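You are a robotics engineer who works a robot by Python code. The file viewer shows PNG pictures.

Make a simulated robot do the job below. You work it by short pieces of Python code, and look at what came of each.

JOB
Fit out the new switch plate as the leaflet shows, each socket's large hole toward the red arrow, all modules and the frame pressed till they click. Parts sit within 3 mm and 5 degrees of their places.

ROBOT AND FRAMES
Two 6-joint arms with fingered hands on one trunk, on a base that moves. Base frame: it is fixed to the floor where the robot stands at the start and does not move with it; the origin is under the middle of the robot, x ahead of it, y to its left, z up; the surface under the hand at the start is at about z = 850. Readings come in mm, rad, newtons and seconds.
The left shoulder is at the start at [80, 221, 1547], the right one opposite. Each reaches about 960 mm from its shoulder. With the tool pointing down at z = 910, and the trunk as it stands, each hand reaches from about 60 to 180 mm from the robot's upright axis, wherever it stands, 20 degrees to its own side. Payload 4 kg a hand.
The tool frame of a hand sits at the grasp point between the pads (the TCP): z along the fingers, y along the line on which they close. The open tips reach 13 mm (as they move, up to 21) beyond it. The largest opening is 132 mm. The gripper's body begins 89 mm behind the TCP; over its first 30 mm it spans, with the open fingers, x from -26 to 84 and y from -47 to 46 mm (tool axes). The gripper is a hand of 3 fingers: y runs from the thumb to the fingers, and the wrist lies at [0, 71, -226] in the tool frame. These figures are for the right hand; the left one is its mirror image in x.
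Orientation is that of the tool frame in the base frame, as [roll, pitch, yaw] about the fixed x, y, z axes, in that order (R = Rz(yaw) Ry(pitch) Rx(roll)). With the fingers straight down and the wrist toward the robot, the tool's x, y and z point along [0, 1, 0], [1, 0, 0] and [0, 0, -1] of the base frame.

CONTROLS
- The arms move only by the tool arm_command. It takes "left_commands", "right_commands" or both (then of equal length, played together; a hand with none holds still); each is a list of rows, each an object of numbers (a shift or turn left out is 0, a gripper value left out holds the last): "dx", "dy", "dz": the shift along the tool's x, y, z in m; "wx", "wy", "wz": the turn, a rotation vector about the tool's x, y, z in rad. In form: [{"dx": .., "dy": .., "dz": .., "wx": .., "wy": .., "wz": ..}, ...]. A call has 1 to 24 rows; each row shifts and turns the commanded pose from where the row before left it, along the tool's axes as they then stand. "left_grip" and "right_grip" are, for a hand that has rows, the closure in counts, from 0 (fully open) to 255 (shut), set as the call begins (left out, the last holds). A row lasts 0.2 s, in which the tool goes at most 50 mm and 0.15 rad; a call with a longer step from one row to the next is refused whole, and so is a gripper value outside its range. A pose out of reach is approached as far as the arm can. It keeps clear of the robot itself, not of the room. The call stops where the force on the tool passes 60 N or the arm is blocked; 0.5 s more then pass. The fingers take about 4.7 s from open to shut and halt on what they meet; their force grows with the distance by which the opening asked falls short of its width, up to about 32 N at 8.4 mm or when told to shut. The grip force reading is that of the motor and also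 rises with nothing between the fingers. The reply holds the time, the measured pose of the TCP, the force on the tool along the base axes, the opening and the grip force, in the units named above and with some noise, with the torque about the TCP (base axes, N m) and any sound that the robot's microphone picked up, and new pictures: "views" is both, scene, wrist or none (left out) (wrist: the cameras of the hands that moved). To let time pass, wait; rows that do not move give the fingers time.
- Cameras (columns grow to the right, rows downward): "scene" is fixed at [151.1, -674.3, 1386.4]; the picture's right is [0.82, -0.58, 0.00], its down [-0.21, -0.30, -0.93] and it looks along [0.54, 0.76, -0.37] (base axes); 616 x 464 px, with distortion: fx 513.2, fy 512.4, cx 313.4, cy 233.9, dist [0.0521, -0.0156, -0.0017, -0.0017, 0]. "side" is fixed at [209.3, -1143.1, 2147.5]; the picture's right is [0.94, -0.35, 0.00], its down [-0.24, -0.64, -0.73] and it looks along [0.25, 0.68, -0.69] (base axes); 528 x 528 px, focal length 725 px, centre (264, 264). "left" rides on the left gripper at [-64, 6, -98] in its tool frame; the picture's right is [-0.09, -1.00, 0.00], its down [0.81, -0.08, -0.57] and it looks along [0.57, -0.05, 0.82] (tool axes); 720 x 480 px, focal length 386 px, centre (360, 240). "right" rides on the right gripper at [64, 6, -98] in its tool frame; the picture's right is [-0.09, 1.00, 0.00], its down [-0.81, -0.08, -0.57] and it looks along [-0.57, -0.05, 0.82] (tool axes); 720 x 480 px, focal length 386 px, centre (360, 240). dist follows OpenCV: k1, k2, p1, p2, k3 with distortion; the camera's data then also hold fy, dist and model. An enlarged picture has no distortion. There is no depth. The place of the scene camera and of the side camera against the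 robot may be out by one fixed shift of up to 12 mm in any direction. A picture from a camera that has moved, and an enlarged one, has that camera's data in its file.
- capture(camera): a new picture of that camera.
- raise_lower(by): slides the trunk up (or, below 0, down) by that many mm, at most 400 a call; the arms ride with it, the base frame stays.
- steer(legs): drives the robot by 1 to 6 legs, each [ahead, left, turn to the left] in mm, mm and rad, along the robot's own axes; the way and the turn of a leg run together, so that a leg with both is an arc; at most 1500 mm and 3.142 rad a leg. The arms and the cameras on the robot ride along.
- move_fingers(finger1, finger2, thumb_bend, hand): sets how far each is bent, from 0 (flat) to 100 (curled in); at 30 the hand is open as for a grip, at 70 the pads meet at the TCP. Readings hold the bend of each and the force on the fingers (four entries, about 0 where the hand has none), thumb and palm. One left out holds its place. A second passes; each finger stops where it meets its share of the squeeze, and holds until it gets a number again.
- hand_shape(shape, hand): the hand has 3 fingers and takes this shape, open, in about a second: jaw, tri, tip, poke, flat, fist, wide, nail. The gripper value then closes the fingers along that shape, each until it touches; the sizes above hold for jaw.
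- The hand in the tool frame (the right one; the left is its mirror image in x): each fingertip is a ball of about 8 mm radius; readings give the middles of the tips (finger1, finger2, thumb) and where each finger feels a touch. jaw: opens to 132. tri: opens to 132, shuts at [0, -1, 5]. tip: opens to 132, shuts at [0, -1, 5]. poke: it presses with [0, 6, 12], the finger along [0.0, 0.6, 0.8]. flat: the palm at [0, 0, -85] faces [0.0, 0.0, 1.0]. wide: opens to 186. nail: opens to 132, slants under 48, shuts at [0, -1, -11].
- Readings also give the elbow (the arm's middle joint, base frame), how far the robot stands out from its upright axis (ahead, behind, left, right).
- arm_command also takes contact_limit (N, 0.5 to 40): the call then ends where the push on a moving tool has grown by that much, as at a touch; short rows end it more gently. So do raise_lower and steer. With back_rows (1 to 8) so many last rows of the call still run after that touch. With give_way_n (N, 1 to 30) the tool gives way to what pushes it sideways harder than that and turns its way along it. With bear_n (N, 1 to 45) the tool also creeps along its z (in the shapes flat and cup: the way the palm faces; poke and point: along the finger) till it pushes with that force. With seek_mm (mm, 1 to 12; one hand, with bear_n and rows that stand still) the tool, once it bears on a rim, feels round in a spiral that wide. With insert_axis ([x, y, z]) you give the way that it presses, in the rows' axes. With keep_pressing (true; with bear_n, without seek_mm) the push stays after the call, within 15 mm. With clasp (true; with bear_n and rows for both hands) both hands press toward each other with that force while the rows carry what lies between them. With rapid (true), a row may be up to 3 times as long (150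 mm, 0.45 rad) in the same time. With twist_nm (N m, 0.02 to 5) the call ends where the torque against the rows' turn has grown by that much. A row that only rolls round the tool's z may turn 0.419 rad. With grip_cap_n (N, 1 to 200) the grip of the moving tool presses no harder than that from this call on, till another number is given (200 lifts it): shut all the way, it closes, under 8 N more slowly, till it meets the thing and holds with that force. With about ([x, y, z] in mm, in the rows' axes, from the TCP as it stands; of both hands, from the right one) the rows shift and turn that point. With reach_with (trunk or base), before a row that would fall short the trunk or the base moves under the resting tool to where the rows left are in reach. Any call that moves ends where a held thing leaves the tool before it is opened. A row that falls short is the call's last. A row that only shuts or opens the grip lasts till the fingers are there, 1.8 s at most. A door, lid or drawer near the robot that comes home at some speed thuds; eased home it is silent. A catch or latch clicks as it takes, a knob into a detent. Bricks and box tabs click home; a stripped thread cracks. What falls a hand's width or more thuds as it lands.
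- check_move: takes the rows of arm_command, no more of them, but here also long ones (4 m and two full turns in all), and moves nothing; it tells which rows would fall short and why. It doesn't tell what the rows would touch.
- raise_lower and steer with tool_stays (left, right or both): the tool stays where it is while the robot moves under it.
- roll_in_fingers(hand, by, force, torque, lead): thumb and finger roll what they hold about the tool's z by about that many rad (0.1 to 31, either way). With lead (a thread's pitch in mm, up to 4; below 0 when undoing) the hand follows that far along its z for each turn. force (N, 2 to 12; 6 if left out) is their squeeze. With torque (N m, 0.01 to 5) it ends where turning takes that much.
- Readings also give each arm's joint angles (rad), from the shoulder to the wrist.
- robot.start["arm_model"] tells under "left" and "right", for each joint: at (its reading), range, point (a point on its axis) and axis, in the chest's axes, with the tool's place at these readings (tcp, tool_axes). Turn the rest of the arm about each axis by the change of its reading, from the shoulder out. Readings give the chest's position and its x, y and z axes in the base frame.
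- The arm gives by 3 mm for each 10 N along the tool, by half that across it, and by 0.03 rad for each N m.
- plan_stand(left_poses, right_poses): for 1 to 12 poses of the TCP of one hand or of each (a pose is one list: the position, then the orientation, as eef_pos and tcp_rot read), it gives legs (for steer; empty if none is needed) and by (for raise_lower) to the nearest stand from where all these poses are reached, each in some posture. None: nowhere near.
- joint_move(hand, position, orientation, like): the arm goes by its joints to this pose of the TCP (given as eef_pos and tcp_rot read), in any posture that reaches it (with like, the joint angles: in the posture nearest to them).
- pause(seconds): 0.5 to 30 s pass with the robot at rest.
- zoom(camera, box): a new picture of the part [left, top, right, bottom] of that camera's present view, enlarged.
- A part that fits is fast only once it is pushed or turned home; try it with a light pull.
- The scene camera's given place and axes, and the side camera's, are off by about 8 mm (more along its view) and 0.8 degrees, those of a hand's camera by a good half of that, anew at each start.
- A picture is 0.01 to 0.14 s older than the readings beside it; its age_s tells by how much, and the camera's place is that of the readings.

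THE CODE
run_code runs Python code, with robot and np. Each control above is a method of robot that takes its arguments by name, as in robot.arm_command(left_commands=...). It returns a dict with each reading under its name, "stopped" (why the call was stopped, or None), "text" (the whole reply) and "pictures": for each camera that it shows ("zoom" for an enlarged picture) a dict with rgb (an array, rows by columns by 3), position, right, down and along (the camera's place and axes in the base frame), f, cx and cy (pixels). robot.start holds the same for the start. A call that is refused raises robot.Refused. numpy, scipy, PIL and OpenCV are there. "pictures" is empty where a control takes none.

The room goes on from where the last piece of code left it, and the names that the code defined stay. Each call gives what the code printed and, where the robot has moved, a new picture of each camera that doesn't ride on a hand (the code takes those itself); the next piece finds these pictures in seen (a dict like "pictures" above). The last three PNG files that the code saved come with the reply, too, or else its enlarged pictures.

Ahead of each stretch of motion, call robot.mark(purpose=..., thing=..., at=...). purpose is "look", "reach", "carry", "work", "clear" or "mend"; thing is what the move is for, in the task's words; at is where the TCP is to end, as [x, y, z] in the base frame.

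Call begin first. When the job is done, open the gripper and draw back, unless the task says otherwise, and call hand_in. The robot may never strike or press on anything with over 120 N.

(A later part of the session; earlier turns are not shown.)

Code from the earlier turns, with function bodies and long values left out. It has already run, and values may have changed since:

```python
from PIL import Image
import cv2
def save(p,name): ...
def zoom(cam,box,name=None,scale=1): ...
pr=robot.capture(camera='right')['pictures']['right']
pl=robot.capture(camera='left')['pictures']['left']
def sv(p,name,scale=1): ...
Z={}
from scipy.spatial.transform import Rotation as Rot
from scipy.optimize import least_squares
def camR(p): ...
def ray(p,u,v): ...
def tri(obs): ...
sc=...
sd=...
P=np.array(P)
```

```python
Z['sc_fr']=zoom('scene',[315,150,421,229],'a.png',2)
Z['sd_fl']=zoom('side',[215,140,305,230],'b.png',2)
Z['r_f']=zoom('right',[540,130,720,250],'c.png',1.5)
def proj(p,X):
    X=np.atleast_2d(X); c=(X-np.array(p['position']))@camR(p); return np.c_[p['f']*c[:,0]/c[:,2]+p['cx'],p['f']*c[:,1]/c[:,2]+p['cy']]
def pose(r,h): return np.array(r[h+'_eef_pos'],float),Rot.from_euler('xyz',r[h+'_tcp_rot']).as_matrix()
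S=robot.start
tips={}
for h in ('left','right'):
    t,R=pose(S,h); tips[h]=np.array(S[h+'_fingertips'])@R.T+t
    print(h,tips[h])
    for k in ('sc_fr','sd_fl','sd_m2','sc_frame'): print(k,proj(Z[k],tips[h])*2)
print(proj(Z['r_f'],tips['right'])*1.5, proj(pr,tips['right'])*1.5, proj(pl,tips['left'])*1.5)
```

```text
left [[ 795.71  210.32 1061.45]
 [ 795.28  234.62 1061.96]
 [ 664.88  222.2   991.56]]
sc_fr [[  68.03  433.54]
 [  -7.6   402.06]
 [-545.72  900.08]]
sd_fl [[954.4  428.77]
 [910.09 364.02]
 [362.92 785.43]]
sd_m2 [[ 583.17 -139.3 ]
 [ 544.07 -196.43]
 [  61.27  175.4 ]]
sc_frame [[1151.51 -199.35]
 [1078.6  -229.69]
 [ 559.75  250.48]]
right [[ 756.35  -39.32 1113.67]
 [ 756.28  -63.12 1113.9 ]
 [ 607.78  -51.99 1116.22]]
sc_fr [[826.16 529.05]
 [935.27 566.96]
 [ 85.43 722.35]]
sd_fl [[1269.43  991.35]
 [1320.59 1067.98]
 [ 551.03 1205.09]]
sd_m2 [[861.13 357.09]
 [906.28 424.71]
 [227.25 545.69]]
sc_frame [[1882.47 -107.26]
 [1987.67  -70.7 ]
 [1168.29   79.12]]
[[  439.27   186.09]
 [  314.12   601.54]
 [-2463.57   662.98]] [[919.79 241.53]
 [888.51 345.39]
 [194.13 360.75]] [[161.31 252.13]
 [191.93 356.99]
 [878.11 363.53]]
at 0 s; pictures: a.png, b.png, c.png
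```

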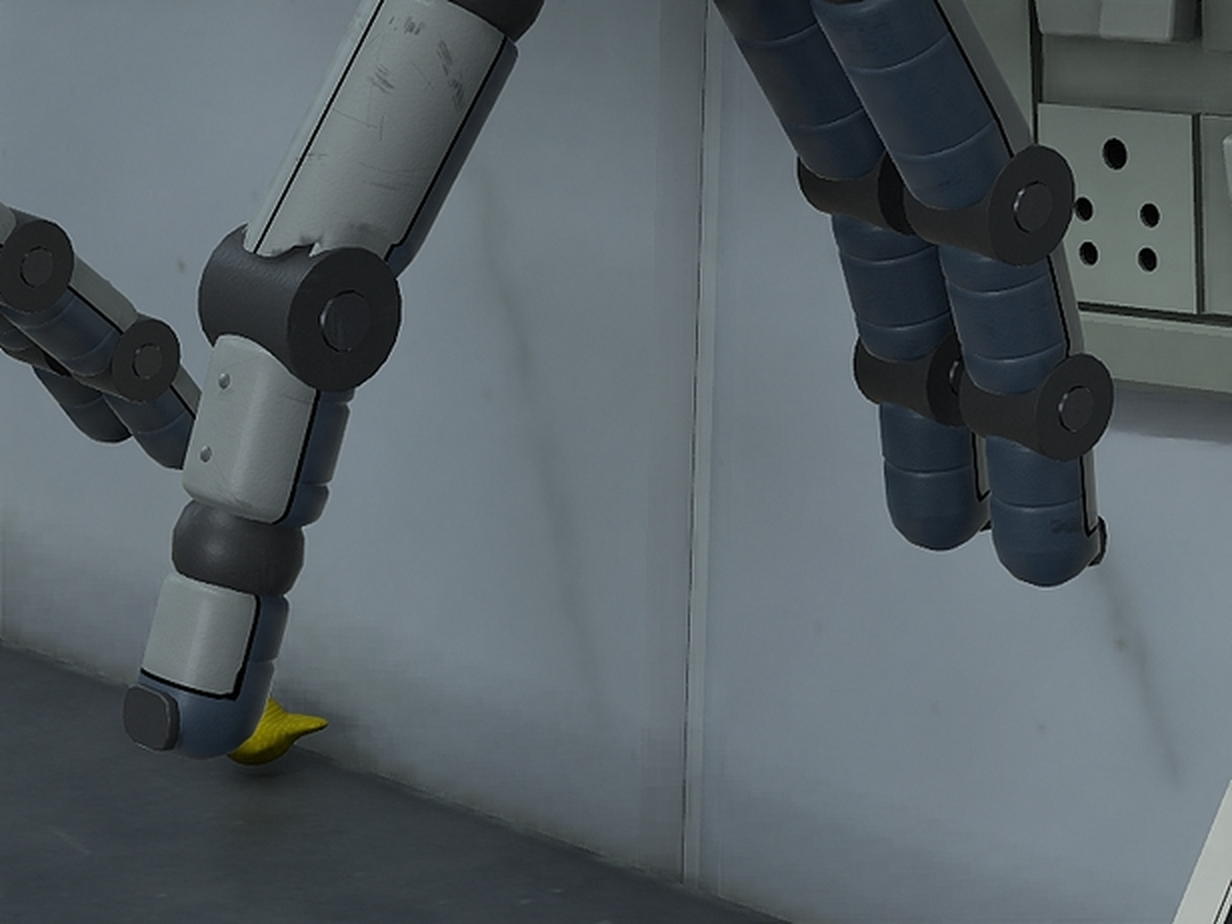

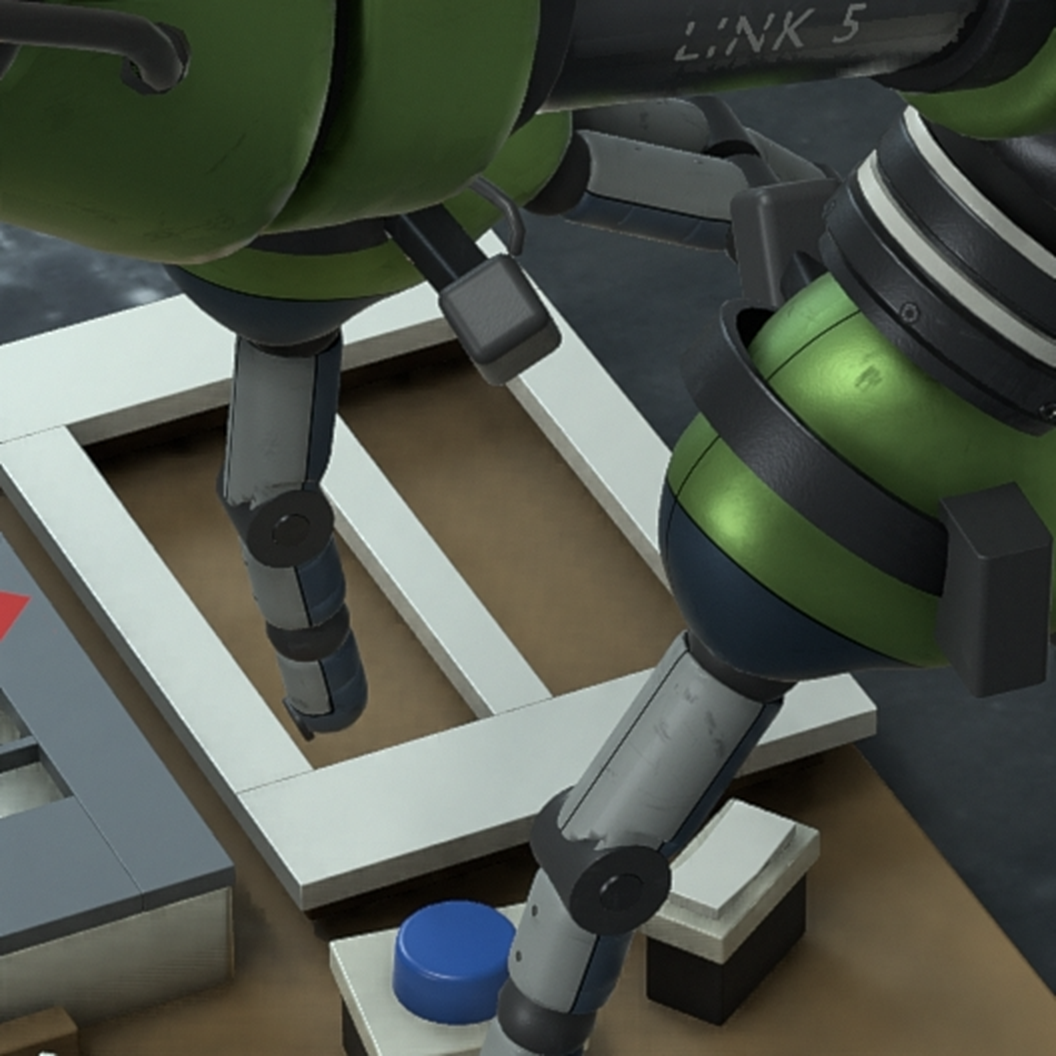

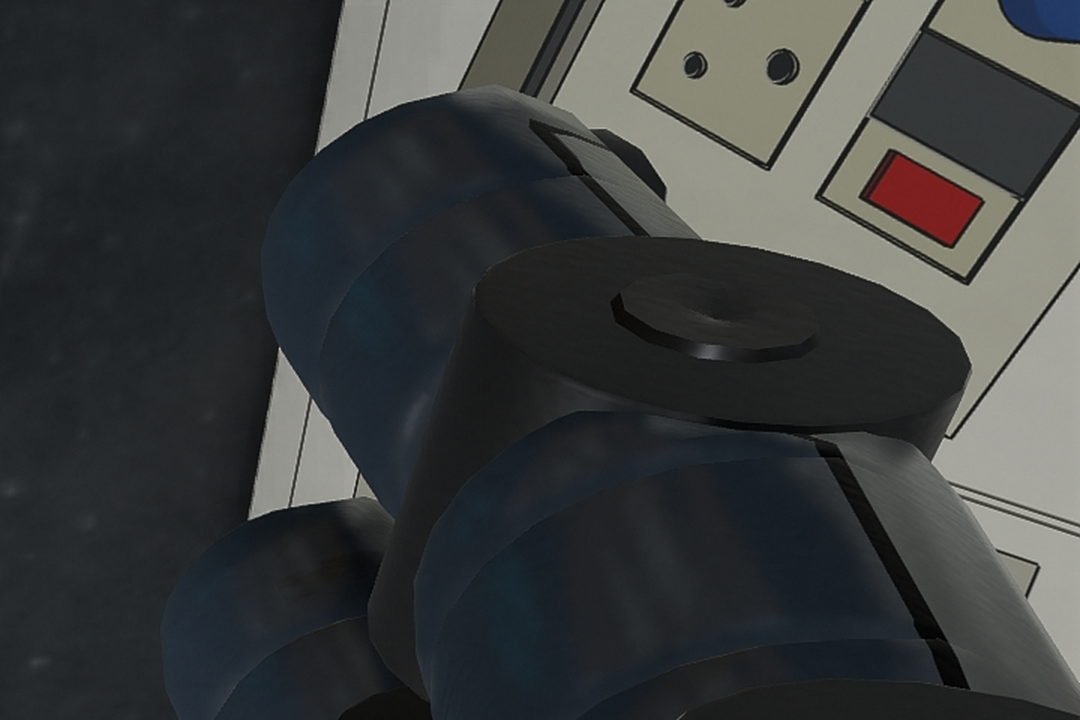

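```python
for k,p in Z.items():
    p['cam']={'sc':'scene','sd':'side','l_':'left','r_':'right'}[k[:2]]
Z['l_0']=pl; pl['cam']='left'; Z['r_0']=pr; pr['cam']='right'
# params: name -> [value, prior, sigma]
PAR={}
def addp(n,v,s): PAR[n]=[float(v),float(v),float(s)]
for c,st,sr in (('scene',12,.016),('side',12,.016),('left',3,.007),('right',3,.007)):
    for i in range(3): addp(f'{c}_t{i}',0,st); addp(f'{c}_r{i}',0,sr)
init={'plate':(600,380,0),'frame':(760,390,0),'swA':(540,220,0),'swB':(560,140,0),'swC':(550,50,-1.3),'swD':(760,240,.5),'lamp':(610,220,-.5),'dim':(690,220,0),'blank':(760,100,-.6),'soA':(640,100,1.57),'soB':(700,120,0)}
for o,(x,y,a) in init.items(): addp(o+'_x',x,200);addp(o+'_y',y,200);addp(o+'_a',a,2)
for n,v,s in (('zb',860,30),('hp',35,30),('hf',20,30),('hm',32,30),('hfl',8,10),('PW',72,30),('PL',115,30),('rowx',30,20),('ow',20,20),('oL',75,20),('FW',72,30),('FL',115,30),('fw',24,20),('fL',78,20),('mL',23,10),('mW',12,10),('mW2',24,10),('bL',20,10),('bW',10,10),('bW2',22,10)): addp(n,v,s)
def campose(p,V):
    c=p['cam']; R=camR(p)
    t=np.array(p['position'])+R@np.array([V[f'{c}_t{i}'] for i in range(3)])
    R=R@Rot.from_rotvec([V[f'{c}_r{i}'] for i in range(3)]).as_matrix()
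    return t,R
def projV(p,X,V):
    t,R=campose(p,V); c=(np.atleast_2d(X)-t)@R
    return np.c_[p['f']*c[:,0]/c[:,2]+p['cx'],p['f']*c[:,1]/c[:,2]+p['cy']]
def W(o,l,V):
    a=V[o+'_a'];c,s=np.cos(a),np.sin(a)
    return np.array([V[o+'_x']+c*l[0]-s*l[1],V[o+'_y']+s*l[0]+c*l[1],V['zb']+l[2]])
WIDE=('dim','soA','soB')
def pt(spec,V):
    o,kind,sx,sy=spec
    if o=='fix': return np.array(kind)
    if o=='plate':
        if kind=='c': return W(o,(sx*V['PW'],sy*V['PL'],V['hp']),V)
        if kind in(-1,1): return W(o,(kind*V['rowx']+sx*V['ow'],sy*V['oL'],V['hp']),V)
        if kind=='arrow': return W(o,(V['ar_t'] if sy==0 else V['ar_b'],sy*V['ar_w'],V['hp']+.2),V)
    if o=='frame':
        if kind=='c': return W(o,(sx*V['FW'],sy*V['FL'],V['hf']),V)
        if kind=='cb': return W(o,(sx*V['FW'],sy*V['FL'],V['hf']-V['tf']),V)
        return W(o,(kind*V['rowx']+sx*V['fw'],sy*V['fL'],V['hf']),V)
    w='2' if o in WIDE else ''
    if kind=='t': return W(o,(sx*V['mL'],sy*V['mW'+w],V['hm']),V)
    if kind=='f': return W(o,(sx*V['mL'],sy*V['mW'+w],V['hm']-V['hfl']),V)
    if kind=='b': return W(o,(sx*V['bL'],sy*V['bW'+w],0),V)
for n,v in (('ar_t',68),('ar_b',55),('ar_w',15),('tf',8)): addp(n,v,20)
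OBS=[]
def ob(k,s,o,kind,L,sig=1.5):
    for sx,sy,u,v in L: OBS.append((k,(o,kind,sx,sy),u/s,v/s,sig/s))
Q=[(-1,1),(-1,-1),(1,-1),(1,1)]
for k,L in (('sc_plate',sc),('sd_plate',sd)):
    for j,kind in enumerate(('c',-1,1)): ob(k,2,'plate',kind,[(*q,*L[4*j+i]) for i,q in enumerate(Q)])
    ob(k,2,'plate','arrow',[(0,0,*L[12]),(0,1,*L[13]),(0,-1,*L[14])])
ob('l_2',1.5,'plate','arrow',[(0,0,686,499),(0,-1,779,485),(0,1,744,570)])
ob('sc_frame',2,'frame','c',[(-1,1,57,342),(-1,-1,600,632),(1,-1,1143,449),(1,1,574,197)])
ob('sc_frame',2,'frame','cb',[(-1,-1,601,665),(1,-1,1142,481)])
ob('sc_frame',2,'frame',-1,[(-1,1,214,363),(1,1,381,316),(1,-1,750,495),(-1,-1,575,552)])
ob('sc_frame',2,'frame',1,[(-1,1,435,299),(1,1,593,254),(1,-1,971,424),(-1,-1,805,477)])
ob('sd_fl',2,'frame','c',[(-1,-1,301,885),(1,-1,876,709)])
ob('sd_fl',2,'frame',-1,[(-1,1,65,425),(-1,-1,312,770),(1,-1,482,718)])
ob('sd_plate',2,'frame','c',[(-1,1,680,68)])
ob('l_2',1.5,'frame','c',[(-1,1,527,688),(-1,-1,727,29),(1,1,82,475)])
ob('l_2',1.5,'frame',-1,[(-1,1,479,578),(1,1,322,507),(1,-1,376,90),(-1,-1,583,153)])
ob('l_2',1.5,'frame',1,[(-1,1,273,484),(1,1,135,423),(1,-1,139,17),(-1,-1,313,70)])
ob('l_1',1.5,'frame','c',[(1,-1,36,389),(-1,-1,765,574)])
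ob('l_1',1.5,'dim','t',[(1,-1,644,84),(-1,-1,979,181),(-1,1,838,452),(1,1,548,348)],2)
ob('sc_m2',2,'dim','t',[(-1,1,77,271),(-1,-1,184,353),(1,-1,399,296)],2)
ob('sc_m2',2,'dim','f',[(-1,-1,185,388)],2)
ob('sc_m2',2,'dim','b',[(-1,1,95,407),(-1,-1,190,483),(1,-1,387,428)],2)
ob('sd_m1',2,'dim','t',[(-1,1,646,92),(-1,-1,695,211)],2)
ob('l_1',1.5,'swD','t',[(-1,-1,383,135),(-1,1,440,263),(1,1,235,352),(1,-1,178,242)],2)
ob('sc_m2',2,'swD','t',[(-1,1,404,207),(-1,-1,516,215),(1,-1,578,133)],2)
ob('sc_m2',2,'swD','b',[(-1,1,419,335),(-1,-1,514,344),(1,-1,568,266)],2)
ob('sc_m1',2,'swA','t',[(-1,1,106,288),(-1,-1,153,339),(1,-1,388,284)],2)
ob('sc_m1',2,'swA','b',[(-1,1,135,433),(-1,-1,174,479),(1,-1,381,427)],2)
ob('sd_m1',2,'swA','t',[(-1,1,55,325),(-1,-1,73,389),(1,-1,264,357),(1,1,245,293)],2)
ob('sc_m1',2,'swB','t',[(-1,1,518,370),(-1,-1,551,431),(1,-1,803,389),(1,1,768,329)],2)
ob('sc_m1',2,'swB','f',[(-1,-1,552,471),(1,-1,803,427)],2)
ob('sc_m1',2,'swB','b',[(-1,1,545,522),(-1,-1,571,574),(1,-1,792,534)],2)
ob('sd_m1',2,'swB','t',[(-1,1,333,476),(-1,-1,336,545),(1,-1,534,534),(1,1,529,465)],2)
ob('sc_m1',2,'swC','t',[(-1,-1,770,610),(1,-1,984,699),(1,1,1077,636)],2)
ob('sc_m1',2,'swC','f',[(-1,-1,771,649),(1,-1,984,739),(1,1,1077,676)],2)
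ob('sc_m1',2,'swC','b',[(-1,-1,797,768),(1,-1,983,847),(1,1,1060,793)],2)
ob('sd_m1',2,'swC','t',[(-1,-1,440,763),(1,-1,561,879),(1,1,647,830),(-1,1,525,716)],2)
ob('sc_m1',2,'lamp','t',[(-1,1,470,133),(-1,-1,450,190),(1,-1,693,192),(1,1,710,135)],2)
ob('sc_m1',2,'lamp','b',[(-1,-1,475,326),(1,-1,686,328)],2)
ob('sd_m1',2,'lamp','t',[(-1,1,372,197),(-1,-1,340,257),(1,-1,522,296),(1,1,552,234)],2)
ob('sc_m2',2,'blank','t',[(-1,1,907,359),(-1,-1,886,411),(1,1,1142,376)],2)
ob('sd_m2',2,'blank','t',[(-1,1,608,528),(-1,-1,567,583),(1,-1,730,638),(1,1,770,580)],2)
# soB large hole toward +x (a~0); soA large hole toward +y (a~90)
ob('sc_m2',2,'soB','t',[(-1,1,543,441),(-1,-1,687,542),(1,-1,889,479),(1,1,746,383)],2)
ob('sc_m2',2,'soB','b',[(-1,-1,695,679),(1,-1,872,622)],2)
ob('sd_m2',2,'soB','t',[(-1,1,305,571),(-1,-1,366,697),(1,-1,540,658),(1,1,476,534)],2)
ob('sc_m2',2,'soA','t',[(1,1,299,571),(-1,1,422,675),(-1,-1,661,607),(1,-1,532,507)],2)
ob('sc_m2',2,'soA','b',[(1,1,319,719),(-1,1,427,815),(-1,-1,644,750)],2)
ob('sd_m2',2,'soA','t',[(1,1,84,675),(-1,1,132,798),(-1,-1,324,762),(1,-1,274,640)],2)
for k,h,i,u,v,sg in (('sc_fr','right',0,934,501,5),('sc_fr','right',1,1044,535,5),('sc_fr','right',2,207,697,5),('sc_fr','left',0,178,428,8),('sc_fr','left',1,108,405,8),('sc_frame','left',2,673,254,5),('sd_m2','right',0,820,264,6),('sd_m2','right',1,870,329,4),('sd_m2','right',2,198,456,4),('sd_fl','left',2,331,697,4)):
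    ob(k,2,'fix',tips[h][i],[(0,0,u,v)],sg)
for k,h,i,u,v,sg in (('l_0','left',0,150,262,7),('l_0','left',1,185,361,7),('l_0','left',2,888,375,7),('r_0','right',0,922,256,7),('r_0','right',1,890,354,7),('r_0','right',2,205,363,7)):
    ob(k,1.5,'fix',tips[h][i],[(0,0,u,v)],sg)
def solve(verbose=True):
    names=list(PAR); x0=np.array([PAR[n][0] for n in names]); mu=np.array([PAR[n][1] for n in names]); sg=np.array([PAR[n][2] for n in names])
    byk={}
    for o in OBS: byk.setdefault(o[0],[]).append(o)
    def f(x):
        V=dict(zip(names,x)); r=[]
        for k,L in byk.items():
            X=np.array([pt(o[1],V) for o in L]); uv=np.array([o[2:4] for o in L]); s=np.array([o[4] for o in L])
            r.append(((projV(Z[k],X,V)-uv)/s[:,None]).ravel())
        r.append((x-mu)/sg); return np.concatenate(r)
    res=least_squares(f,x0,x_scale=np.minimum(sg,5),loss='soft_l1',f_scale=2)
    C=np.linalg.inv(res.jac.T@res.jac); sd_=np.sqrt(np.diag(C))
    for n,v in zip(names,res.x): PAR[n][0]=v
    if verbose:
        print('rms',np.sqrt(np.mean(res.fun**2)))
        print('; '.join(f'{n}={v:.3f}±{s:.3f}' for n,v,s in zip(names,res.x,sd_)))
        i=0
        for k,L in byk.items():
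            for o in L:
                if np.abs(res.fun[i:i+2]).max()>2.2: print(o[:2],res.fun[i:i+2])
                i+=2
    return dict(zip(names,res.x))
V=solve()
```

```text
rms 1.0118808849000496
scene_t0=-3.118±2.130; scene_r0=0.008±0.001; scene_t1=9.801±0.876; scene_r1=-0.017±0.002; scene_t2=-8.994±2.972; scene_r2=0.012±0.001; side_t0=0.656±3.350; side_r0=-0.008±0.002; side_t1=6.435±2.731; side_r1=0.003±0.002; side_t2=-12.422±5.342; side_r2=0.007±0.002; left_t0=0.492±0.704; left_r0=0.003±0.002; left_t1=-1.782±0.675; left_r1=-0.004±0.002; left_t2=3.025±0.975; left_r2=-0.000±0.002; right_t0=-1.122±1.336; right_r0=0.001±0.007; right_t1=-1.400±1.154; right_r1=-0.001±0.007; right_t2=-1.409±1.336; right_r2=-0.003±0.006; plate_x=577.176±0.878; plate_y=387.500±1.545; plate_a=0.088±0.003; frame_x=742.354±0.981; frame_y=401.494±1.454; frame_a=0.085±0.003; swA_x=539.092±0.733; swA_y=212.335±1.176; swA_a=-0.109±0.009; swB_x=581.100±0.649; swB_y=136.555±0.955; swB_a=-0.277±0.007; swC_x=573.884±0.680; swC_y=39.234±0.826; swC_a=-1.271±0.006; swD_x=769.104±0.803; swD_y=248.306±1.036; swD_a=0.673±0.006; lamp_x=612.039±0.672; lamp_y=220.513±1.103; lamp_a=-0.659±0.009; dim_x=696.539±0.701; dim_y=232.751±1.042; dim_a=-0.069±0.007; blank_x=788.492±0.773; blank_y=102.534±0.860; blank_a=-0.829±0.011; soA_x=662.940±0.614; soA_y=97.694±0.827; soA_a=1.478±0.006; soB_x=726.631±0.666; soB_y=113.318±0.842; soB_a=-0.044±0.006; zb=861.216±0.952; hp=35.749±0.347; hf=23.751±0.309; hm=29.289±0.156; hfl=7.413±0.195; PW=74.607±0.272; PL=111.532±0.448; rowx=31.205±0.122; ow=20.251±0.124; oL=72.454±0.298; FW=74.551±0.262; FL=111.515±0.426; fw=23.337±0.123; fL=74.179±0.305; mL=22.620±0.091; mW=11.692±0.091; mW2=23.479±0.154; bL=19.927±0.120; bW=9.950±0.157; bW2=21.931±0.218; ar_t=71.042±0.325; ar_b=55.453±0.259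; ar_w=14.690±0.236; tf=7.861±0.287
('sd_plate', ('plate', 1, -1, -1)) [-2.4   0.74]
('sd_fl', ('frame', -1, 1, -1)) [ 7.48 -1.6 ]
('l_1', ('dim', 't', 1, -1)) [ 7.94 -0.69]
('l_1', ('dim', 't', -1, -1)) [-0.66 -2.83]
('l_1', ('dim', 't', -1, 1)) [-4.66  3.38]
('l_1', ('dim', 't', 1, 1)) [4.62 6.08]
('sc_m2', ('dim', 't', 1, -1)) [-3.95  1.85]
('sc_m2', ('dim', 'b', -1, 1)) [ 1.19 -2.92]
('sc_m2', ('dim', 'b', -1, -1)) [5.12 0.64]
('sc_m2', ('dim', 'b', 1, -1)) [-3.99  3.57]
('sd_m1', ('dim', 't', -1, -1)) [ 2.39 -0.06]
('sc_m1', ('swA', 't', -1, -1)) [-2.54  0.95]
at 0 s; pictures: none, as the robot has not moved
```

```python
OBS=[o for o in OBS if not (o[0]=='sd_fl' and o[1][0]=='frame' and o[1][1:]==(-1,1,-1))]
OBS=[(o[0],('dim',o[1][1],o[1][3],-o[1][2]),*o[2:]) if o[1][0]=='dim' else o for o in OBS]
PAR['dim_a'][0]=1.5
V=solve()
def back(k,u,v,z,s=1,V_=None):
    p=Z[k] if isinstance(k,str) else k; t,R=campose(p,V_ or V); d=R@np.array([(u/s-p['cx'])/p['f'],(v/s-p['cy'])/p['f'],1]); return t+d*(z-t[2])/d[2]
def loc(o,X):
    a=V[o+'_a'];c,s=np.cos(a),np.sin(a); d=X[:2]-[V[o+'_x'],V[o+'_y']]; return np.array([c*d[0]+s*d[1],-s*d[0]+c*d[1]])
def ortho(k,o,z,ex,ey,res=5,V_=None):
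    V_=V_ or V; p=Z[k] if isinstance(k,str) else k
    ys=np.arange(ey,-ey,-1/res)-.5/res; xs=np.arange(ex,-ex,-1/res)-.5/res
    Y,X=np.meshgrid(ys,xs); Pw=W(o,(X.ravel(),Y.ravel(),np.full(X.size,z)),V_).T
    uv=projV(p,Pw,V_).reshape(*X.shape,2).astype(np.float32)-.5
    return cv2.remap(p['rgb'],uv[...,0],uv[...,1],cv2.INTER_CUBIC)
Image.fromarray(ortho('sd_plate','plate',V['hp'],80,120)).save('a.png')
Image.fromarray(ortho('sc_plate','plate',V['hp'],80,120)).save('b.png')
```

```text
rms 0.49291268144878625
scene_t0=-3.726±2.121; scene_r0=0.007±0.001; scene_t1=9.592±0.874; scene_r1=-0.016±0.002; scene_t2=-9.589±2.969; scene_r2=0.011±0.001; side_t0=-0.073±3.339; side_r0=-0.009±0.002; side_t1=4.656±2.714; side_r1=0.004±0.002; side_t2=-12.795±5.326; side_r2=0.006±0.002; left_t0=0.246±0.688; left_r0=0.004±0.002; left_t1=-1.691±0.663; left_r1=-0.003±0.002; left_t2=3.003±0.975; left_r2=-0.003±0.002; right_t0=-1.122±1.336; right_r0=0.001±0.007; right_t1=-1.400±1.154; right_r1=-0.001±0.007; right_t2=-1.409±1.336; right_r2=-0.003±0.006; plate_x=577.086±0.878; plate_y=387.016±1.550; plate_a=0.089±0.003; frame_x=742.430±0.983; frame_y=401.151±1.459; frame_a=0.087±0.003; swA_x=539.008±0.732; swA_y=211.864±1.175; swA_a=-0.107±0.009; swB_x=581.122±0.648; swB_y=136.259±0.955; swB_a=-0.276±0.007; swC_x=573.994±0.679; swC_y=39.015±0.826; swC_a=-1.268±0.006; swD_x=769.343±0.804; swD_y=248.123±1.041; swD_a=0.673±0.006; lamp_x=612.021±0.673; lamp_y=220.127±1.104; lamp_a=-0.655±0.009; dim_x=697.446±0.690; dim_y=232.051±1.030; dim_a=1.507±0.004; blank_x=788.742±0.771; blank_y=102.501±0.861; blank_a=-0.829±0.010; soA_x=663.150±0.610; soA_y=97.532±0.828; soA_a=1.484±0.006; soB_x=726.901±0.662; soB_y=113.291±0.836; soB_a=-0.050±0.006; zb=860.879±0.952; hp=35.620±0.330; hf=23.685±0.290; hm=29.323±0.152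; hfl=7.444±0.194; PW=74.649±0.273; PL=111.310±0.448; rowx=31.206±0.121; ow=20.262±0.124; oL=72.310±0.297; FW=74.647±0.262; FL=111.307±0.424; fw=23.433±0.123; fL=74.029±0.304; mL=22.480±0.088; mW=11.717±0.090; mW2=24.001±0.118; bL=19.789±0.117; bW=9.970±0.156; bW2=22.154±0.181; ar_t=71.108±0.326; ar_b=55.514±0.258; ar_w=14.658±0.235; tf=7.861±0.287
('sd_plate', ('plate', 1, -1, -1)) [-2.39  0.67]
at 0 s; pictures: a.png, b.png
```

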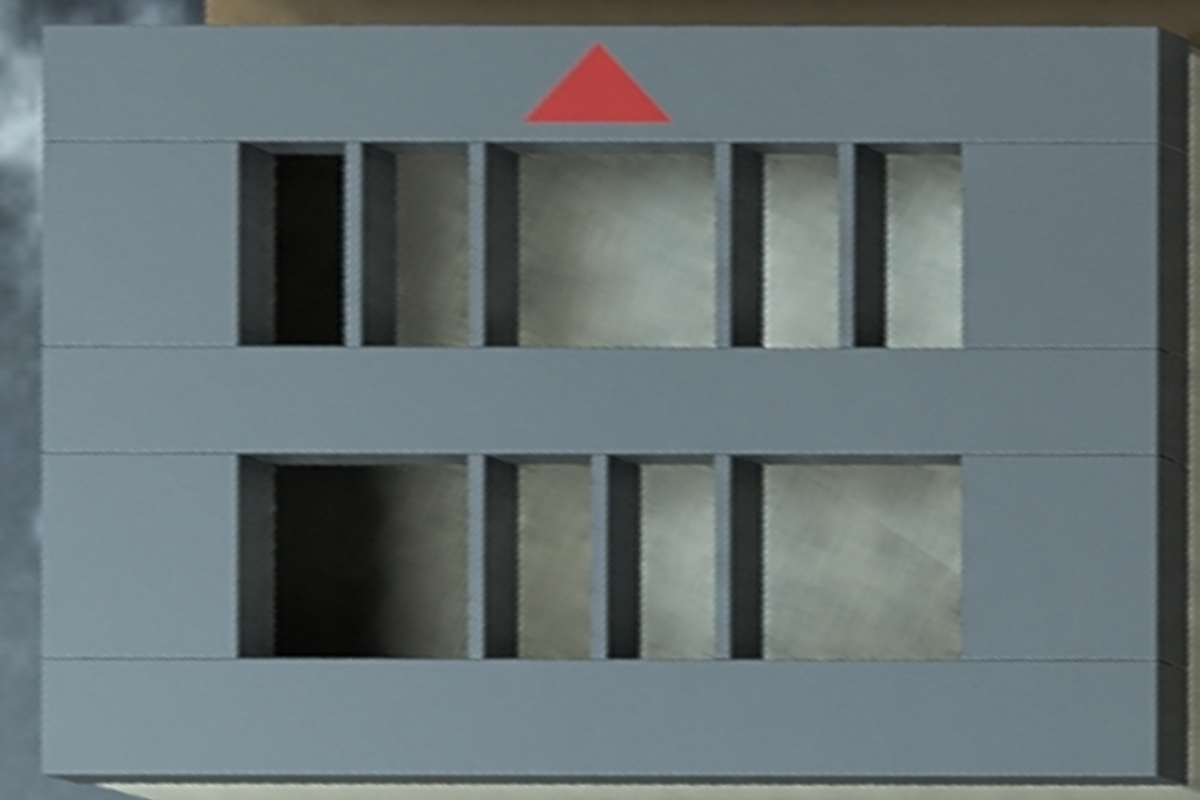

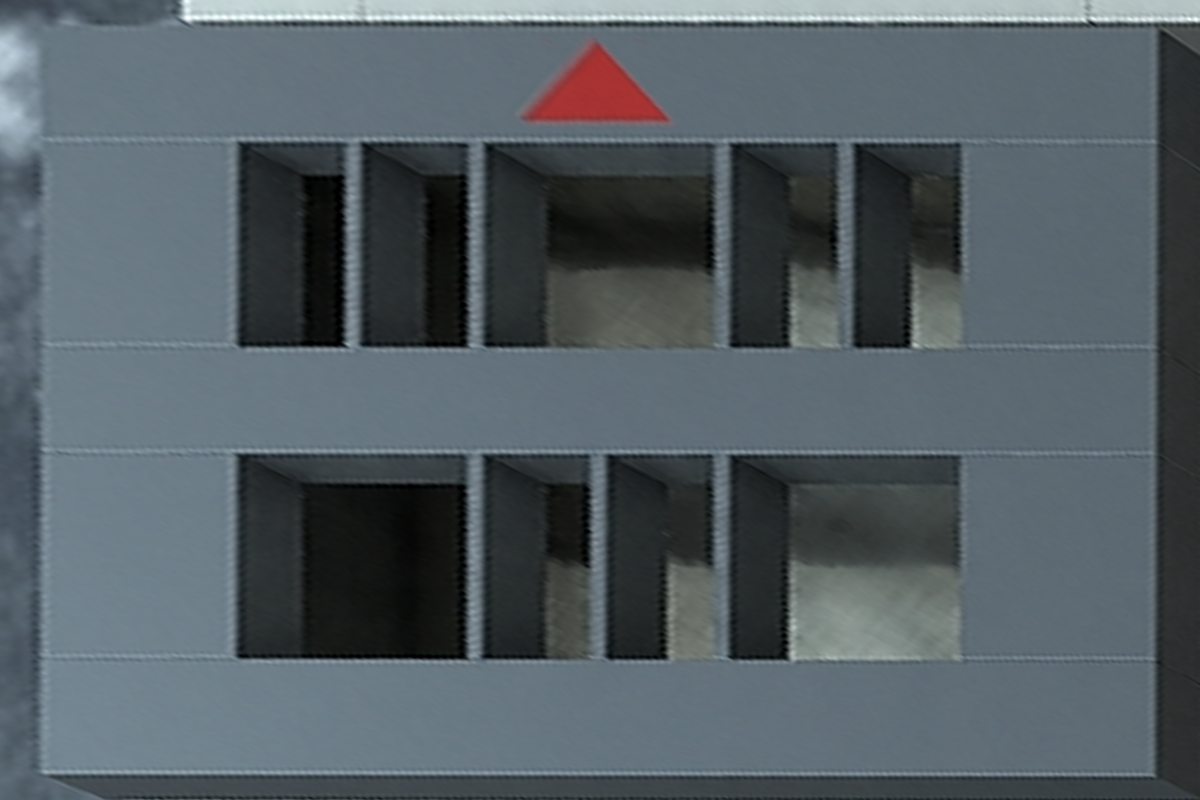

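```python
AM=robot.start['arm_model']; JI=[0,1,3,4,5,6]
def rv(a,t):
    K=np.array([[0,-a[2],a[1]],[a[2],0,-a[0]],[-a[1],a[0],0]]); return np.eye(3)+np.sin(t)*K+(1-np.cos(t))*K@K
def fk(h,q):
    m=AM[h]; R=np.eye(3); t=np.zeros(3); pts=[];axs=[]
    for i in JI:
        a=np.array(m['axis'][i]);a=a/np.linalg.norm(a);p=np.array(m['point'][i])
        pts.append(R@p+t);axs.append(R@a)
        Ri=rv(a,q[i]-m['at'][i]); t=t+R@(p-Ri@p); R=R@Ri
    return R@np.array(m['tcp'])+t,R@np.array(m['tool_axes']).T,np.array(pts),np.array(axs)
def ik(h,p,Rd,q0,n=60):
    m=AM[h]; q=np.array(q0,float); lo,hi=np.array(m['range']).T
    for _ in range(n):
        t,R,pts,axs=fk(h,q); e=np.r_[(p-t)/300,Rot.from_matrix(Rd@R.T).as_rotvec()]
        if np.abs(e).max()<1e-4: break
        J=np.r_[np.cross(axs,t-pts).T/300,axs.T]
        d=J.T@np.linalg.solve(J@J.T+1e-4*np.eye(6),e); d*=min(1,.4/np.abs(d).max())
        q[JI]+=d; q=np.clip(q,lo,hi); q[3]=max(q[3],.12)
    return q,np.abs(e).max()
def Rdown(psi):
    y=np.array([np.cos(psi),np.sin(psi),0]);z=np.array([0,0,-1.]);return np.array([np.cross(y,z),y,z]).T
D=np.pi/180
def feas(X,psi,chest,h='left',hd=0):
    Rc=rv([0,0,1],hd); p=Rc.T@(np.array(X)-chest+[0,0,6]); Rd=Rc.T@Rdown(psi)
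    q0=[0,.6,0,.8,0,-1.5,0]
    q=np.array(q0,float)
    for f in np.linspace(.3,1,4): q,e=ik(h,p,Rc.T@Rdown(hd+(psi-hd)*f),q if q[3]>.3 else np.r_[q[:3],.6,q[4:]],25)
    return q,e
for cz in (1547,1450,1350):
    print('chest z',cz)
    for psi in range(-180,181,20):
        print(f'{psi:5d}',''.join('#' if feas([x,221,895],psi*D,np.array([6,0,cz]))[1]<1e-3 else '.' for x in range(300,861,20)))
print('x 300..860 step 20')
```

```text
chest z 1547
 -180 .............................
 -160 ######################.......
 -140 #####################........
 -120 ####################.........
 -100 ###################..........
  -80 ##################...........
  -60 #################............
  -40 ............####.............
  -20 .............##..............
    0 ..............#..............
   20 .............##..............
   40 ............####.............
   60 #################............
   80 ##################...........
  100 ###################..........
  120 ####################.........
  140 #####################........
  160 ##################.###.......
  180 .............................
chest z 1450
 -180 .............................
 -160 #########################....
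 -140 ########################.....
 -120 #######################......
 -100 ######################.......
  -80 ......###############........
  -60 ................####.........
  -40 ..................#..........
  -20 .............................
    0 .............................
   20 .............................
   40 ..................#..........
   60 ................####.........
   80 .......##############........
  100 ######################.......
  120 #######################......
  140 ########################.....
  160 #####################.###....
  180 .............................
chest z 1350
 -180 .............................
 -160 .######################.###..
 -140 ##########################...
 -120 #########################....
 -100 .......#################.....
  -80 .................######......
  -60 ....................##.......
  -40 .............................
  -20 .............................
    0 .............................
   20 .............................
   40 .............................
   60 ....................##.......
   80 .................######......
  100 .......#################.....
  120 #########################....
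  140 ##########################...
  160 .##########################..
  180 .............................
x 300..860 step 20
at 0 s; pictures: none, as the robot has not moved
```

```python
Z['sd_0']=dict(robot.start['pictures']['side']);Z['sd_0']['cam']='side'
Z['sc_0']=dict(robot.start['pictures']['scene']);Z['sc_0']['cam']='scene'
def triV(obs):
    A=np.zeros((3,3));b=np.zeros(3);rs=[]
    for k,s,u,v in obs:
        p=Z[k] if isinstance(k,str) else k;t,R=campose(p,V);d=R@np.array([(u/s-p['cx'])/p['f'],(v/s-p['cy'])/p['f'],1]);d/=np.linalg.norm(d);rs.append((t,d))
        M=np.eye(3)-np.outer(d,d);A+=M;b+=M@t
    X=np.linalg.solve(A,b);return X,np.array([np.linalg.norm(np.cross(X-o,d)) for o,d in rs])
print('button',triV([('r_0',1.5,210,103),('sd_0',1,115,527)]))
print('bottle top',triV([('r_0',1.5,568,187),('sd_m2',2,577,880),('sc_m2',2,1218,440)]))
print('spout',triV([('r_0',1.5,597,540),('sd_0',1,340,331)]),triV([('sc_0',1,485,304),('sd_0',1,340,331)]))
print('kettle lid',triV([('sc_0',1,548,312),('sd_0',1,364,352)]))
print('leaflet top',triV([('sc_0',1,446,157),('sd_0',1,402,156)]),'bottom',back('sd_0',341,252,850),back('sd_0',436,367,850))
print('counter edge',back('r_0',215,0,850,1.5),back('r_0',510,700,850,1.5),back('sd_0',46,22,850),back('sd_0',335,527,850))
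for z in (250,300,350): print(z,[back('sd_0',u,v,z) for u,v in ((148,520),(135,450),(100,423),(20,443))],back('r_0',265,120,z,1.5),back('r_0',150,180,z,1.5))
zoom('side',[0,330,300,528],'a.png',1.6);
```

```text
button (array([ 149.81, -130.47,  250.69]), array([0.34, 0.34]))
bottle top (array([690.56, -66.67, 976.5 ]), array([0.4 , 0.81, 1.07]))
spout (array([ 699.14, -274.95,  998.95]), array([5.42, 5.42])) (array([ 694.08, -293.54, 1023.91]), array([0.28, 0.28]))
kettle lid (array([ 704.66, -378.31, 1047.63]), array([0.48, 0.48]))
leaflet top (array([1034.71,   93.6 , 1115.9 ]), array([0.48, 0.48])) bottom [888.4   87.51 850.  ] [ 926.71 -335.58  850.  ]
counter edge [508.11   9.43 850.  ] [ 571.01 -792.28  850.  ] [ 362.28 1728.67  850.  ] [ 554.51 -599.79  850.  ]
250 [array([ 239.46, -142.16,  250.  ]), array([257.32,  87.57, 250.  ]), array([178.4 , 219.07, 250.  ]), array([-61.62, 234.19, 250.  ])] [ 226.46 -162.99  250.  ] [  -2.29 -238.45  250.  ]
300 [array([ 238.55, -168.76,  300.  ]), array([255.94,  54.92, 300.  ]), array([179.1 , 182.97, 300.  ]), array([-54.62, 197.7 , 300.  ])] [ 250.31 -153.81  300.  ] [  33.38 -225.37  300.  ]
350 [array([ 237.64, -195.37,  350.  ]), array([254.56,  22.28, 350.  ]), array([179.79, 146.87, 350.  ]), array([-47.62, 161.2 , 350.  ])] [ 274.16 -144.63  350.  ] [  69.05 -212.29  350.  ]
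at 0 s; pictures: a.png
```

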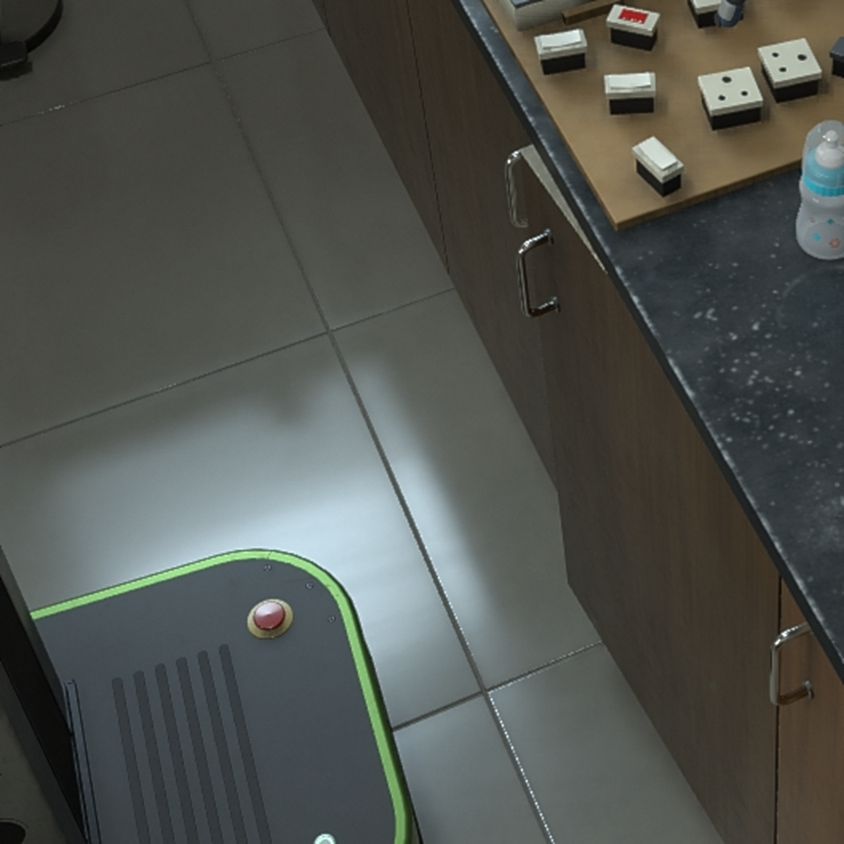

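```python
PITCH=24.65
def slot(row,k): return W('plate',(row*V['rowx'],k*PITCH,V['hp']),V)
m=AM['left'];pp=np.array(m['point']);L1=np.linalg.norm((pp[3]-pp[1])[[0,2]]);L2=np.linalg.norm((pp[5]-pp[3])[[0,2]])
ta=np.array(m['tool_axes']); a7=-ta@np.array(m['axis'][6]); wr=ta@(pp[5]-np.array(m['tcp']));print(L1,L2,a7,wr)
def quick(X,R,sh):
    w=np.array(X)+R@wr-sh; d=np.linalg.norm(w); az=np.arctan2(w[1],w[0]); r=np.hypot(w[0],w[1])
    if d>L1+L2-1: return d,9,9,9
    b=np.arccos((d*d+L2*L2-L1*L1)/(2*d*L2)); el=np.arctan2(w[2],r)+b
    f=np.array([np.cos(el)*np.cos(az),np.cos(el)*np.sin(az),np.sin(el)]); a=R@a7
    q6=np.arccos(f@a); n=np.cross(f,a);n/=np.linalg.norm(n); lat=np.array([-np.sin(az),np.cos(az),0])
    q5=np.arctan2(np.cross(lat,n)@f,lat@n); q7=np.arctan2(-np.cross(n,R[:,0])@a,n@R[:,0])
    return d,q5,q6,q7
def zr(X,psi,xs,ys,br):
    ok=[]
    for cz in range(1300,1581,10):
        g=True
        for dz in (0,45):
            d,q5,q6,q7=quick(np.array(X)+[0,0,dz],Rdown(psi),np.array([xs,ys,cz-6]))
            g&= d<712 and q6<1.93 and abs(q7)<2.9 and q7*br>0
        if g: ok.append(cz)
    return (min(ok),max(ok)) if ok else None
tg={'swA':(-1,.5),'swB':(-1,-.5),'swC':(1,2.5),'swD':(1,1.5),'lamp':(1,-2.5),'blank':(1,-1.5),'dim':(1,0),'soA':(-1,-2),'soB':(-1,2),'frame':(0,0)}
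def wrap(a): return (a+np.pi)%(2*np.pi)-np.pi
def options(xs,ys,br):
    out={}
    for o,t in tg.items():
        out[o]=[]
        for g in (0,90,180,270):
            if o=='frame' and g in(90,270): continue
            for fl in ((0,) if o[:2]=='so' else (0,180)):
                a=wrap(V[o+'_a']+g*D);b=wrap(V['plate_a']+(g+fl)*D)
                r1=zr([V[o+'_x'],V[o+'_y'],890],a,xs,ys,br); r2=r1 and zr(slot(*t)+[0,0,12],b,xs,ys,br)
                if r1 and r2: out[o].append((round(a/D),round(b/D),r1,r2))
    return out
for br in (-1,1):
  for xs in (200,250,300):
    for ys in range(0,551,50):
        op=options(xs,ys,br); print(br,xs,ys,[o for o in op if not op[o]])
```

```text
376.8946404500865 344.1014530629012 [-0.   -0.64  0.77] [   0.03   70.61 -225.58]
-1 200 0 ['dim', 'soA', 'frame']
-1 200 50 ['dim', 'soA', 'frame']
-1 200 100 ['dim', 'soA', 'frame']
-1 200 150 ['dim', 'soA', 'frame']
-1 200 200 ['dim', 'soA', 'frame']
-1 200 250 ['dim', 'soA', 'frame']
-1 200 300 ['swD', 'dim', 'soA', 'frame']
-1 200 350 ['swD', 'soA', 'frame']
-1 200 400 ['swD', 'frame']
-1 200 450 ['swD']
-1 200 500 ['blank', 'soA']
-1 200 550 ['blank', 'soA']
-1 250 0 ['soA', 'frame']
-1 250 50 ['soA', 'frame']
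-1 250 100 ['dim', 'soA', 'frame']
-1 250 150 ['dim', 'soA', 'frame']
-1 250 200 ['dim', 'soA', 'frame']
-1 250 250 ['dim', 'soA', 'frame']
-1 250 300 ['dim', 'soA', 'frame']
-1 250 350 ['swD', 'frame']
-1 250 400 ['swD', 'frame']
-1 250 450 []
-1 250 500 []
-1 250 550 ['blank', 'soA']
-1 300 0 ['soA', 'frame']
-1 300 50 ['dim', 'soA', 'frame']
-1 300 100 ['dim', 'soA', 'frame']
-1 300 150 ['dim', 'soA', 'frame']
-1 300 200 ['dim', 'soA', 'frame']
-1 300 250 ['dim', 'soA', 'frame']
-1 300 300 ['dim', 'soA', 'frame']
-1 300 350 ['frame']
-1 300 400 ['frame']
-1 300 450 []
-1 300 500 ['lamp', 'blank']
-1 300 550 ['blank', 'soA']
1 200 0 ['swD']
1 200 50 []
1 200 100 ['soA']
1 200 150 ['soA']
1 200 200 ['soA']
1 200 250 ['soA']
1 200 300 ['dim', 'soA', 'frame']
1 200 350 ['dim', 'soA', 'frame']
1 200 400 ['dim', 'soA', 'frame']
1 200 450 ['blank', 'dim', 'soA', 'frame']
1 200 500 ['blank', 'dim', 'soA', 'frame']
1 200 550 ['blank', 'dim', 'soA', 'frame']
1 250 0 ['soA']
1 250 50 ['soA']
1 250 100 ['soA', 'soB']
1 250 150 ['soA', 'soB']
1 250 200 ['soA', 'soB']
1 250 250 ['soA']
1 250 300 ['soA', 'frame']
1 250 350 ['dim', 'soA', 'frame']
1 250 400 ['dim', 'soA', 'frame']
1 250 450 ['dim', 'soA', 'frame']
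1 250 500 ['dim', 'soA', 'frame']
1 250 550 ['blank', 'dim', 'soA', 'frame']
1 300 0 ['soA']
1 300 50 ['soA']
1 300 100 ['swD', 'soA', 'soB']
1 300 150 ['soA', 'soB']
1 300 200 ['swB', 'soA', 'soB']
1 300 250 ['soA', 'soB']
1 300 300 ['soA', 'frame']
1 300 350 ['dim', 'soA', 'frame']
1 300 400 ['dim', 'soA', 'frame']
1 300 450 ['dim', 'soA', 'frame']
1 300 500 ['soA', 'frame']
1 300 550 ['soA', 'frame']
at 0 s; pictures: none, as the robot has not moved
```

```python
for c in ((250,450,-1),(230,450,-1),(250,470,-1),(200,50,1),(220,50,1),(200,220,1)):
    print(c)
    for o,v in options(*c).items(): print('  ',o,v)
```

```text
(250, 450, -1)
   swA [(174, -175, (1300, 1580), (1320, 1580)), (-96, -85, (1570, 1580), (1540, 1580))]
   swB [(164, -175, (1300, 1580), (1300, 1580)), (-106, -85, (1530, 1580), (1560, 1580))]
   swC [(-163, -85, (1300, 1580), (1490, 1580))]
   swD [(-141, -175, (1300, 1580), (1550, 1580))]
   lamp [(-128, -85, (1390, 1580), (1560, 1580))]
   blank [(-138, -85, (1300, 1450), (1550, 1580))]
   dim [(176, -85, (1300, 1580), (1530, 1580)), (-94, -175, (1480, 1580), (1350, 1580))]
   soA [(-95, -175, (1490, 1520), (1300, 1580))]
   soB [(177, -175, (1300, 1580), (1540, 1580)), (-93, -85, (1440, 1460), (1510, 1580))]
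   frame [(-175, -175, (1470, 1580), (1320, 1580))]
(230, 450, -1)
   swA [(174, -175, (1300, 1580), (1340, 1580)), (-96, -85, (1560, 1580), (1540, 1580))]
   swB [(164, -175, (1300, 1580), (1300, 1580)), (-106, -85, (1510, 1580), (1550, 1580))]
   swC [(-163, -85, (1300, 1580), (1480, 1580))]
   swD [(-141, -175, (1300, 1580), (1570, 1580))]
   lamp [(-128, -85, (1380, 1580), (1550, 1580))]
   blank [(-138, -85, (1300, 1420), (1540, 1580))]
   dim [(176, -85, (1300, 1580), (1520, 1580)), (-94, -175, (1470, 1570), (1360, 1580))]
   soA [(-95, -175, (1470, 1500), (1300, 1580))]
   soB [(177, -175, (1300, 1580), (1560, 1580)), (-93, -85, (1420, 1430), (1510, 1580))]
   frame [(-175, -175, (1480, 1580), (1330, 1580))]
(250, 470, -1)
   swA [(174, -175, (1300, 1580), (1300, 1580)), (-96, -85, (1580, 1580), (1560, 1580))]
   swB [(164, -175, (1300, 1580), (1300, 1580)), (-106, -85, (1520, 1580), (1570, 1580))]
   swC [(-163, -85, (1300, 1580), (1500, 1580))]
   swD [(-141, -175, (1300, 1580), (1420, 1580))]
   lamp [(-128, -85, (1400, 1580), (1570, 1580))]
   blank [(-138, -85, (1300, 1430), (1560, 1580))]
   dim [(176, -85, (1300, 1580), (1540, 1580)), (-94, -175, (1490, 1580), (1300, 1580))]
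   soA [(-95, -175, (1480, 1500), (1300, 1580))]
   soB [(177, -175, (1300, 1580), (1380, 1580)), (-93, -85, (1430, 1430), (1530, 1580))]
   frame [(-175, -175, (1380, 1580), (1300, 1580))]
(200, 50, 1)
   swA [(84, 95, (1570, 1580), (1560, 1580)), (174, -175, (1300, 1580), (1300, 1580))]
   swB [(74, 95, (1550, 1580), (1560, 1580)), (164, -175, (1300, 1580), (1300, 1580))]
   swC [(107, -175, (1350, 1580), (1300, 1580))]
   swD [(129, 95, (1300, 1530), (1500, 1520))]
   lamp [(142, -175, (1300, 1580), (1300, 1580))]
   blank [(132, -175, (1300, 1570), (1300, 1580))]
   dim [(86, -175, (1470, 1550), (1300, 1580)), (176, 95, (1300, 1580), (1520, 1560))]
   soA [(175, 95, (1470, 1580), (1570, 1580))]
   soB [(87, 95, (1410, 1570), (1550, 1570)), (177, -175, (1510, 1580), (1300, 1580))]
   frame [(-175, -175, (1300, 1520), (1300, 1580))]
(220, 50, 1)
   swA [(84, 95, (1580, 1580), (1570, 1580)), (174, -175, (1300, 1580), (1300, 1580))]
   swB [(74, 95, (1560, 1580), (1580, 1580)), (164, -175, (1300, 1580), (1300, 1580))]
   swC [(107, -175, (1350, 1580), (1300, 1580))]
   swD [(129, 95, (1300, 1550), (1520, 1540))]
   lamp [(142, -175, (1300, 1580), (1300, 1580))]
   blank [(132, -175, (1300, 1580), (1300, 1580))]
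   dim [(86, -175, (1480, 1580), (1300, 1580)), (176, 95, (1300, 1580), (1530, 1570))]
   soA [(175, 95, (1450, 1580), (1580, 1580))]
   soB [(87, 95, (1420, 1580), (1560, 1580)), (177, -175, (1500, 1580), (1300, 1580))]
   frame [(-175, -175, (1300, 1540), (1300, 1580))]
(200, 220, 1)
   swA [(84, 95, (1470, 1580), (1550, 1580))]
   swB [(74, 95, (1450, 1580), (1540, 1580))]
   swC [(107, -175, (1300, 1580), (1300, 1580))]
   swD [(129, 95, (1300, 1580), (1520, 1580))]
   lamp [(52, 95, (1570, 1580), (1480, 1580)), (142, -175, (1300, 1580), (1540, 1580))]
   blank [(132, -175, (1300, 1570), (1400, 1580))]
   dim [(86, -175, (1410, 1580), (1300, 1580))]
   soA []
   soB [(87, 95, (1310, 1580), (1560, 1580))]
   frame [(-175, -175, (1330, 1580), (1300, 1580))]
at 0 s; pictures: none, as the robot has not moved
```

```python
def marg(X,psi,sh,zs):
    mm=9
    for z in zs:
        d,q5,q6,q7=quick([X[0],X[1],z],Rdown(psi),sh-[0,0,6])
        if q7>5 or q7<0: return -1
        mm=min(mm,(720-d)/100,2.007-q6,3.0-q7)
    return mm
plan={'swD':(90,[(1,1.5),(-1,-.5)]),'swC':(180,[(1,2.5)]),'swA':(180,[(-1,.5)]),'swB':(180,[(-1,-.5)]),'lamp':(180,[(1,-2.5)]),'blank':(180,[(1,-1.5)]),'dim':(0,[(1,0)]),'soA':(90,[(-1,2)]),'soB':(180,[(-1,-2)]),'frame':(180,[(0,-1.5)])}
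def allm(sh):
    out={}
    for o,(g,sl) in plan.items():
        X=W(o,(0,-37 if o=='frame' else 0,0),V)
        out[o]=(marg(X,V[o+'_a']+g*D,sh,(884,938)),max(marg(slot(*s),V['plate_a']+(g or 180)*D,sh,(905,938)) for s in sl))
    return out
best=[]
for xs in range(150,271,10):
    for ys in range(20,121,10):
        for cz in (1510,1530,1547,1565,1580):
            o=allm(np.array([xs,ys,cz])); best.append((min(min(v) for v in o.values()),xs,ys,cz))
best.sort(reverse=True);print(np.array(best[:12]));print(np.array([b for b in best if b[3]==1547][:8]))
b=[b for b in best if b[3]==1547][0];print({k:np.round(v,2) for k,v in allm(np.array(b[1:])).items()})
print(back('sd_0',283,0,1430),back('sd_0',527,212,1430))
Z['sc_k']=zoom('scene',[466,280,616,392],'a.png',1.5);Z['sd_k']=zoom('side',[305,322,425,442],'b.png',1.5);Z['sc_k']['cam']='scene';Z['sd_k']['cam']='side'
```

```text
[[   0.11  260.     60.   1580.  ]
 [   0.11  240.     60.   1565.  ]
 [   0.1   270.     60.   1580.  ]
 [   0.1   250.     60.   1580.  ]
 [   0.1   270.     50.   1580.  ]
 [   0.1   260.     70.   1580.  ]
 [   0.09  250.     50.   1565.  ]
 [   0.09  250.     70.   1580.  ]
 [   0.09  270.     70.   1580.  ]
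 [   0.09  260.     40.   1580.  ]
 [   0.09  270.     20.   1580.  ]
 [   0.09  240.     70.   1580.  ]]
[[   0.09  220.     60.   1547.  ]
 [   0.08  230.     50.   1547.  ]
 [   0.07  240.     40.   1547.  ]
 [   0.07  250.     30.   1547.  ]
 [   0.07  230.     60.   1547.  ]
 [   0.07  220.     70.   1547.  ]
 [   0.07  210.     70.   1547.  ]
 [   0.06  240.     50.   1547.  ]]
{'swD': array([0.12, 0.11]), 'swC': array([0.54, 0.76]), 'swA': array([0.67, 0.83]), 'swB': array([0.58, 0.78]), 'lamp': array([0.68, 0.59]), 'blank': array([0.37, 0.65]), 'dim': array([0.24, 0.72]), 'soA': array([0.12, 0.09]), 'soB': array([0.1 , 0.71]), 'frame': array([0.26, 0.69])}
[ 823.49  362.9  1430.  ] [ 893.11 -485.19 1430.  ]
at 0 s; pictures: a.png, b.png
```

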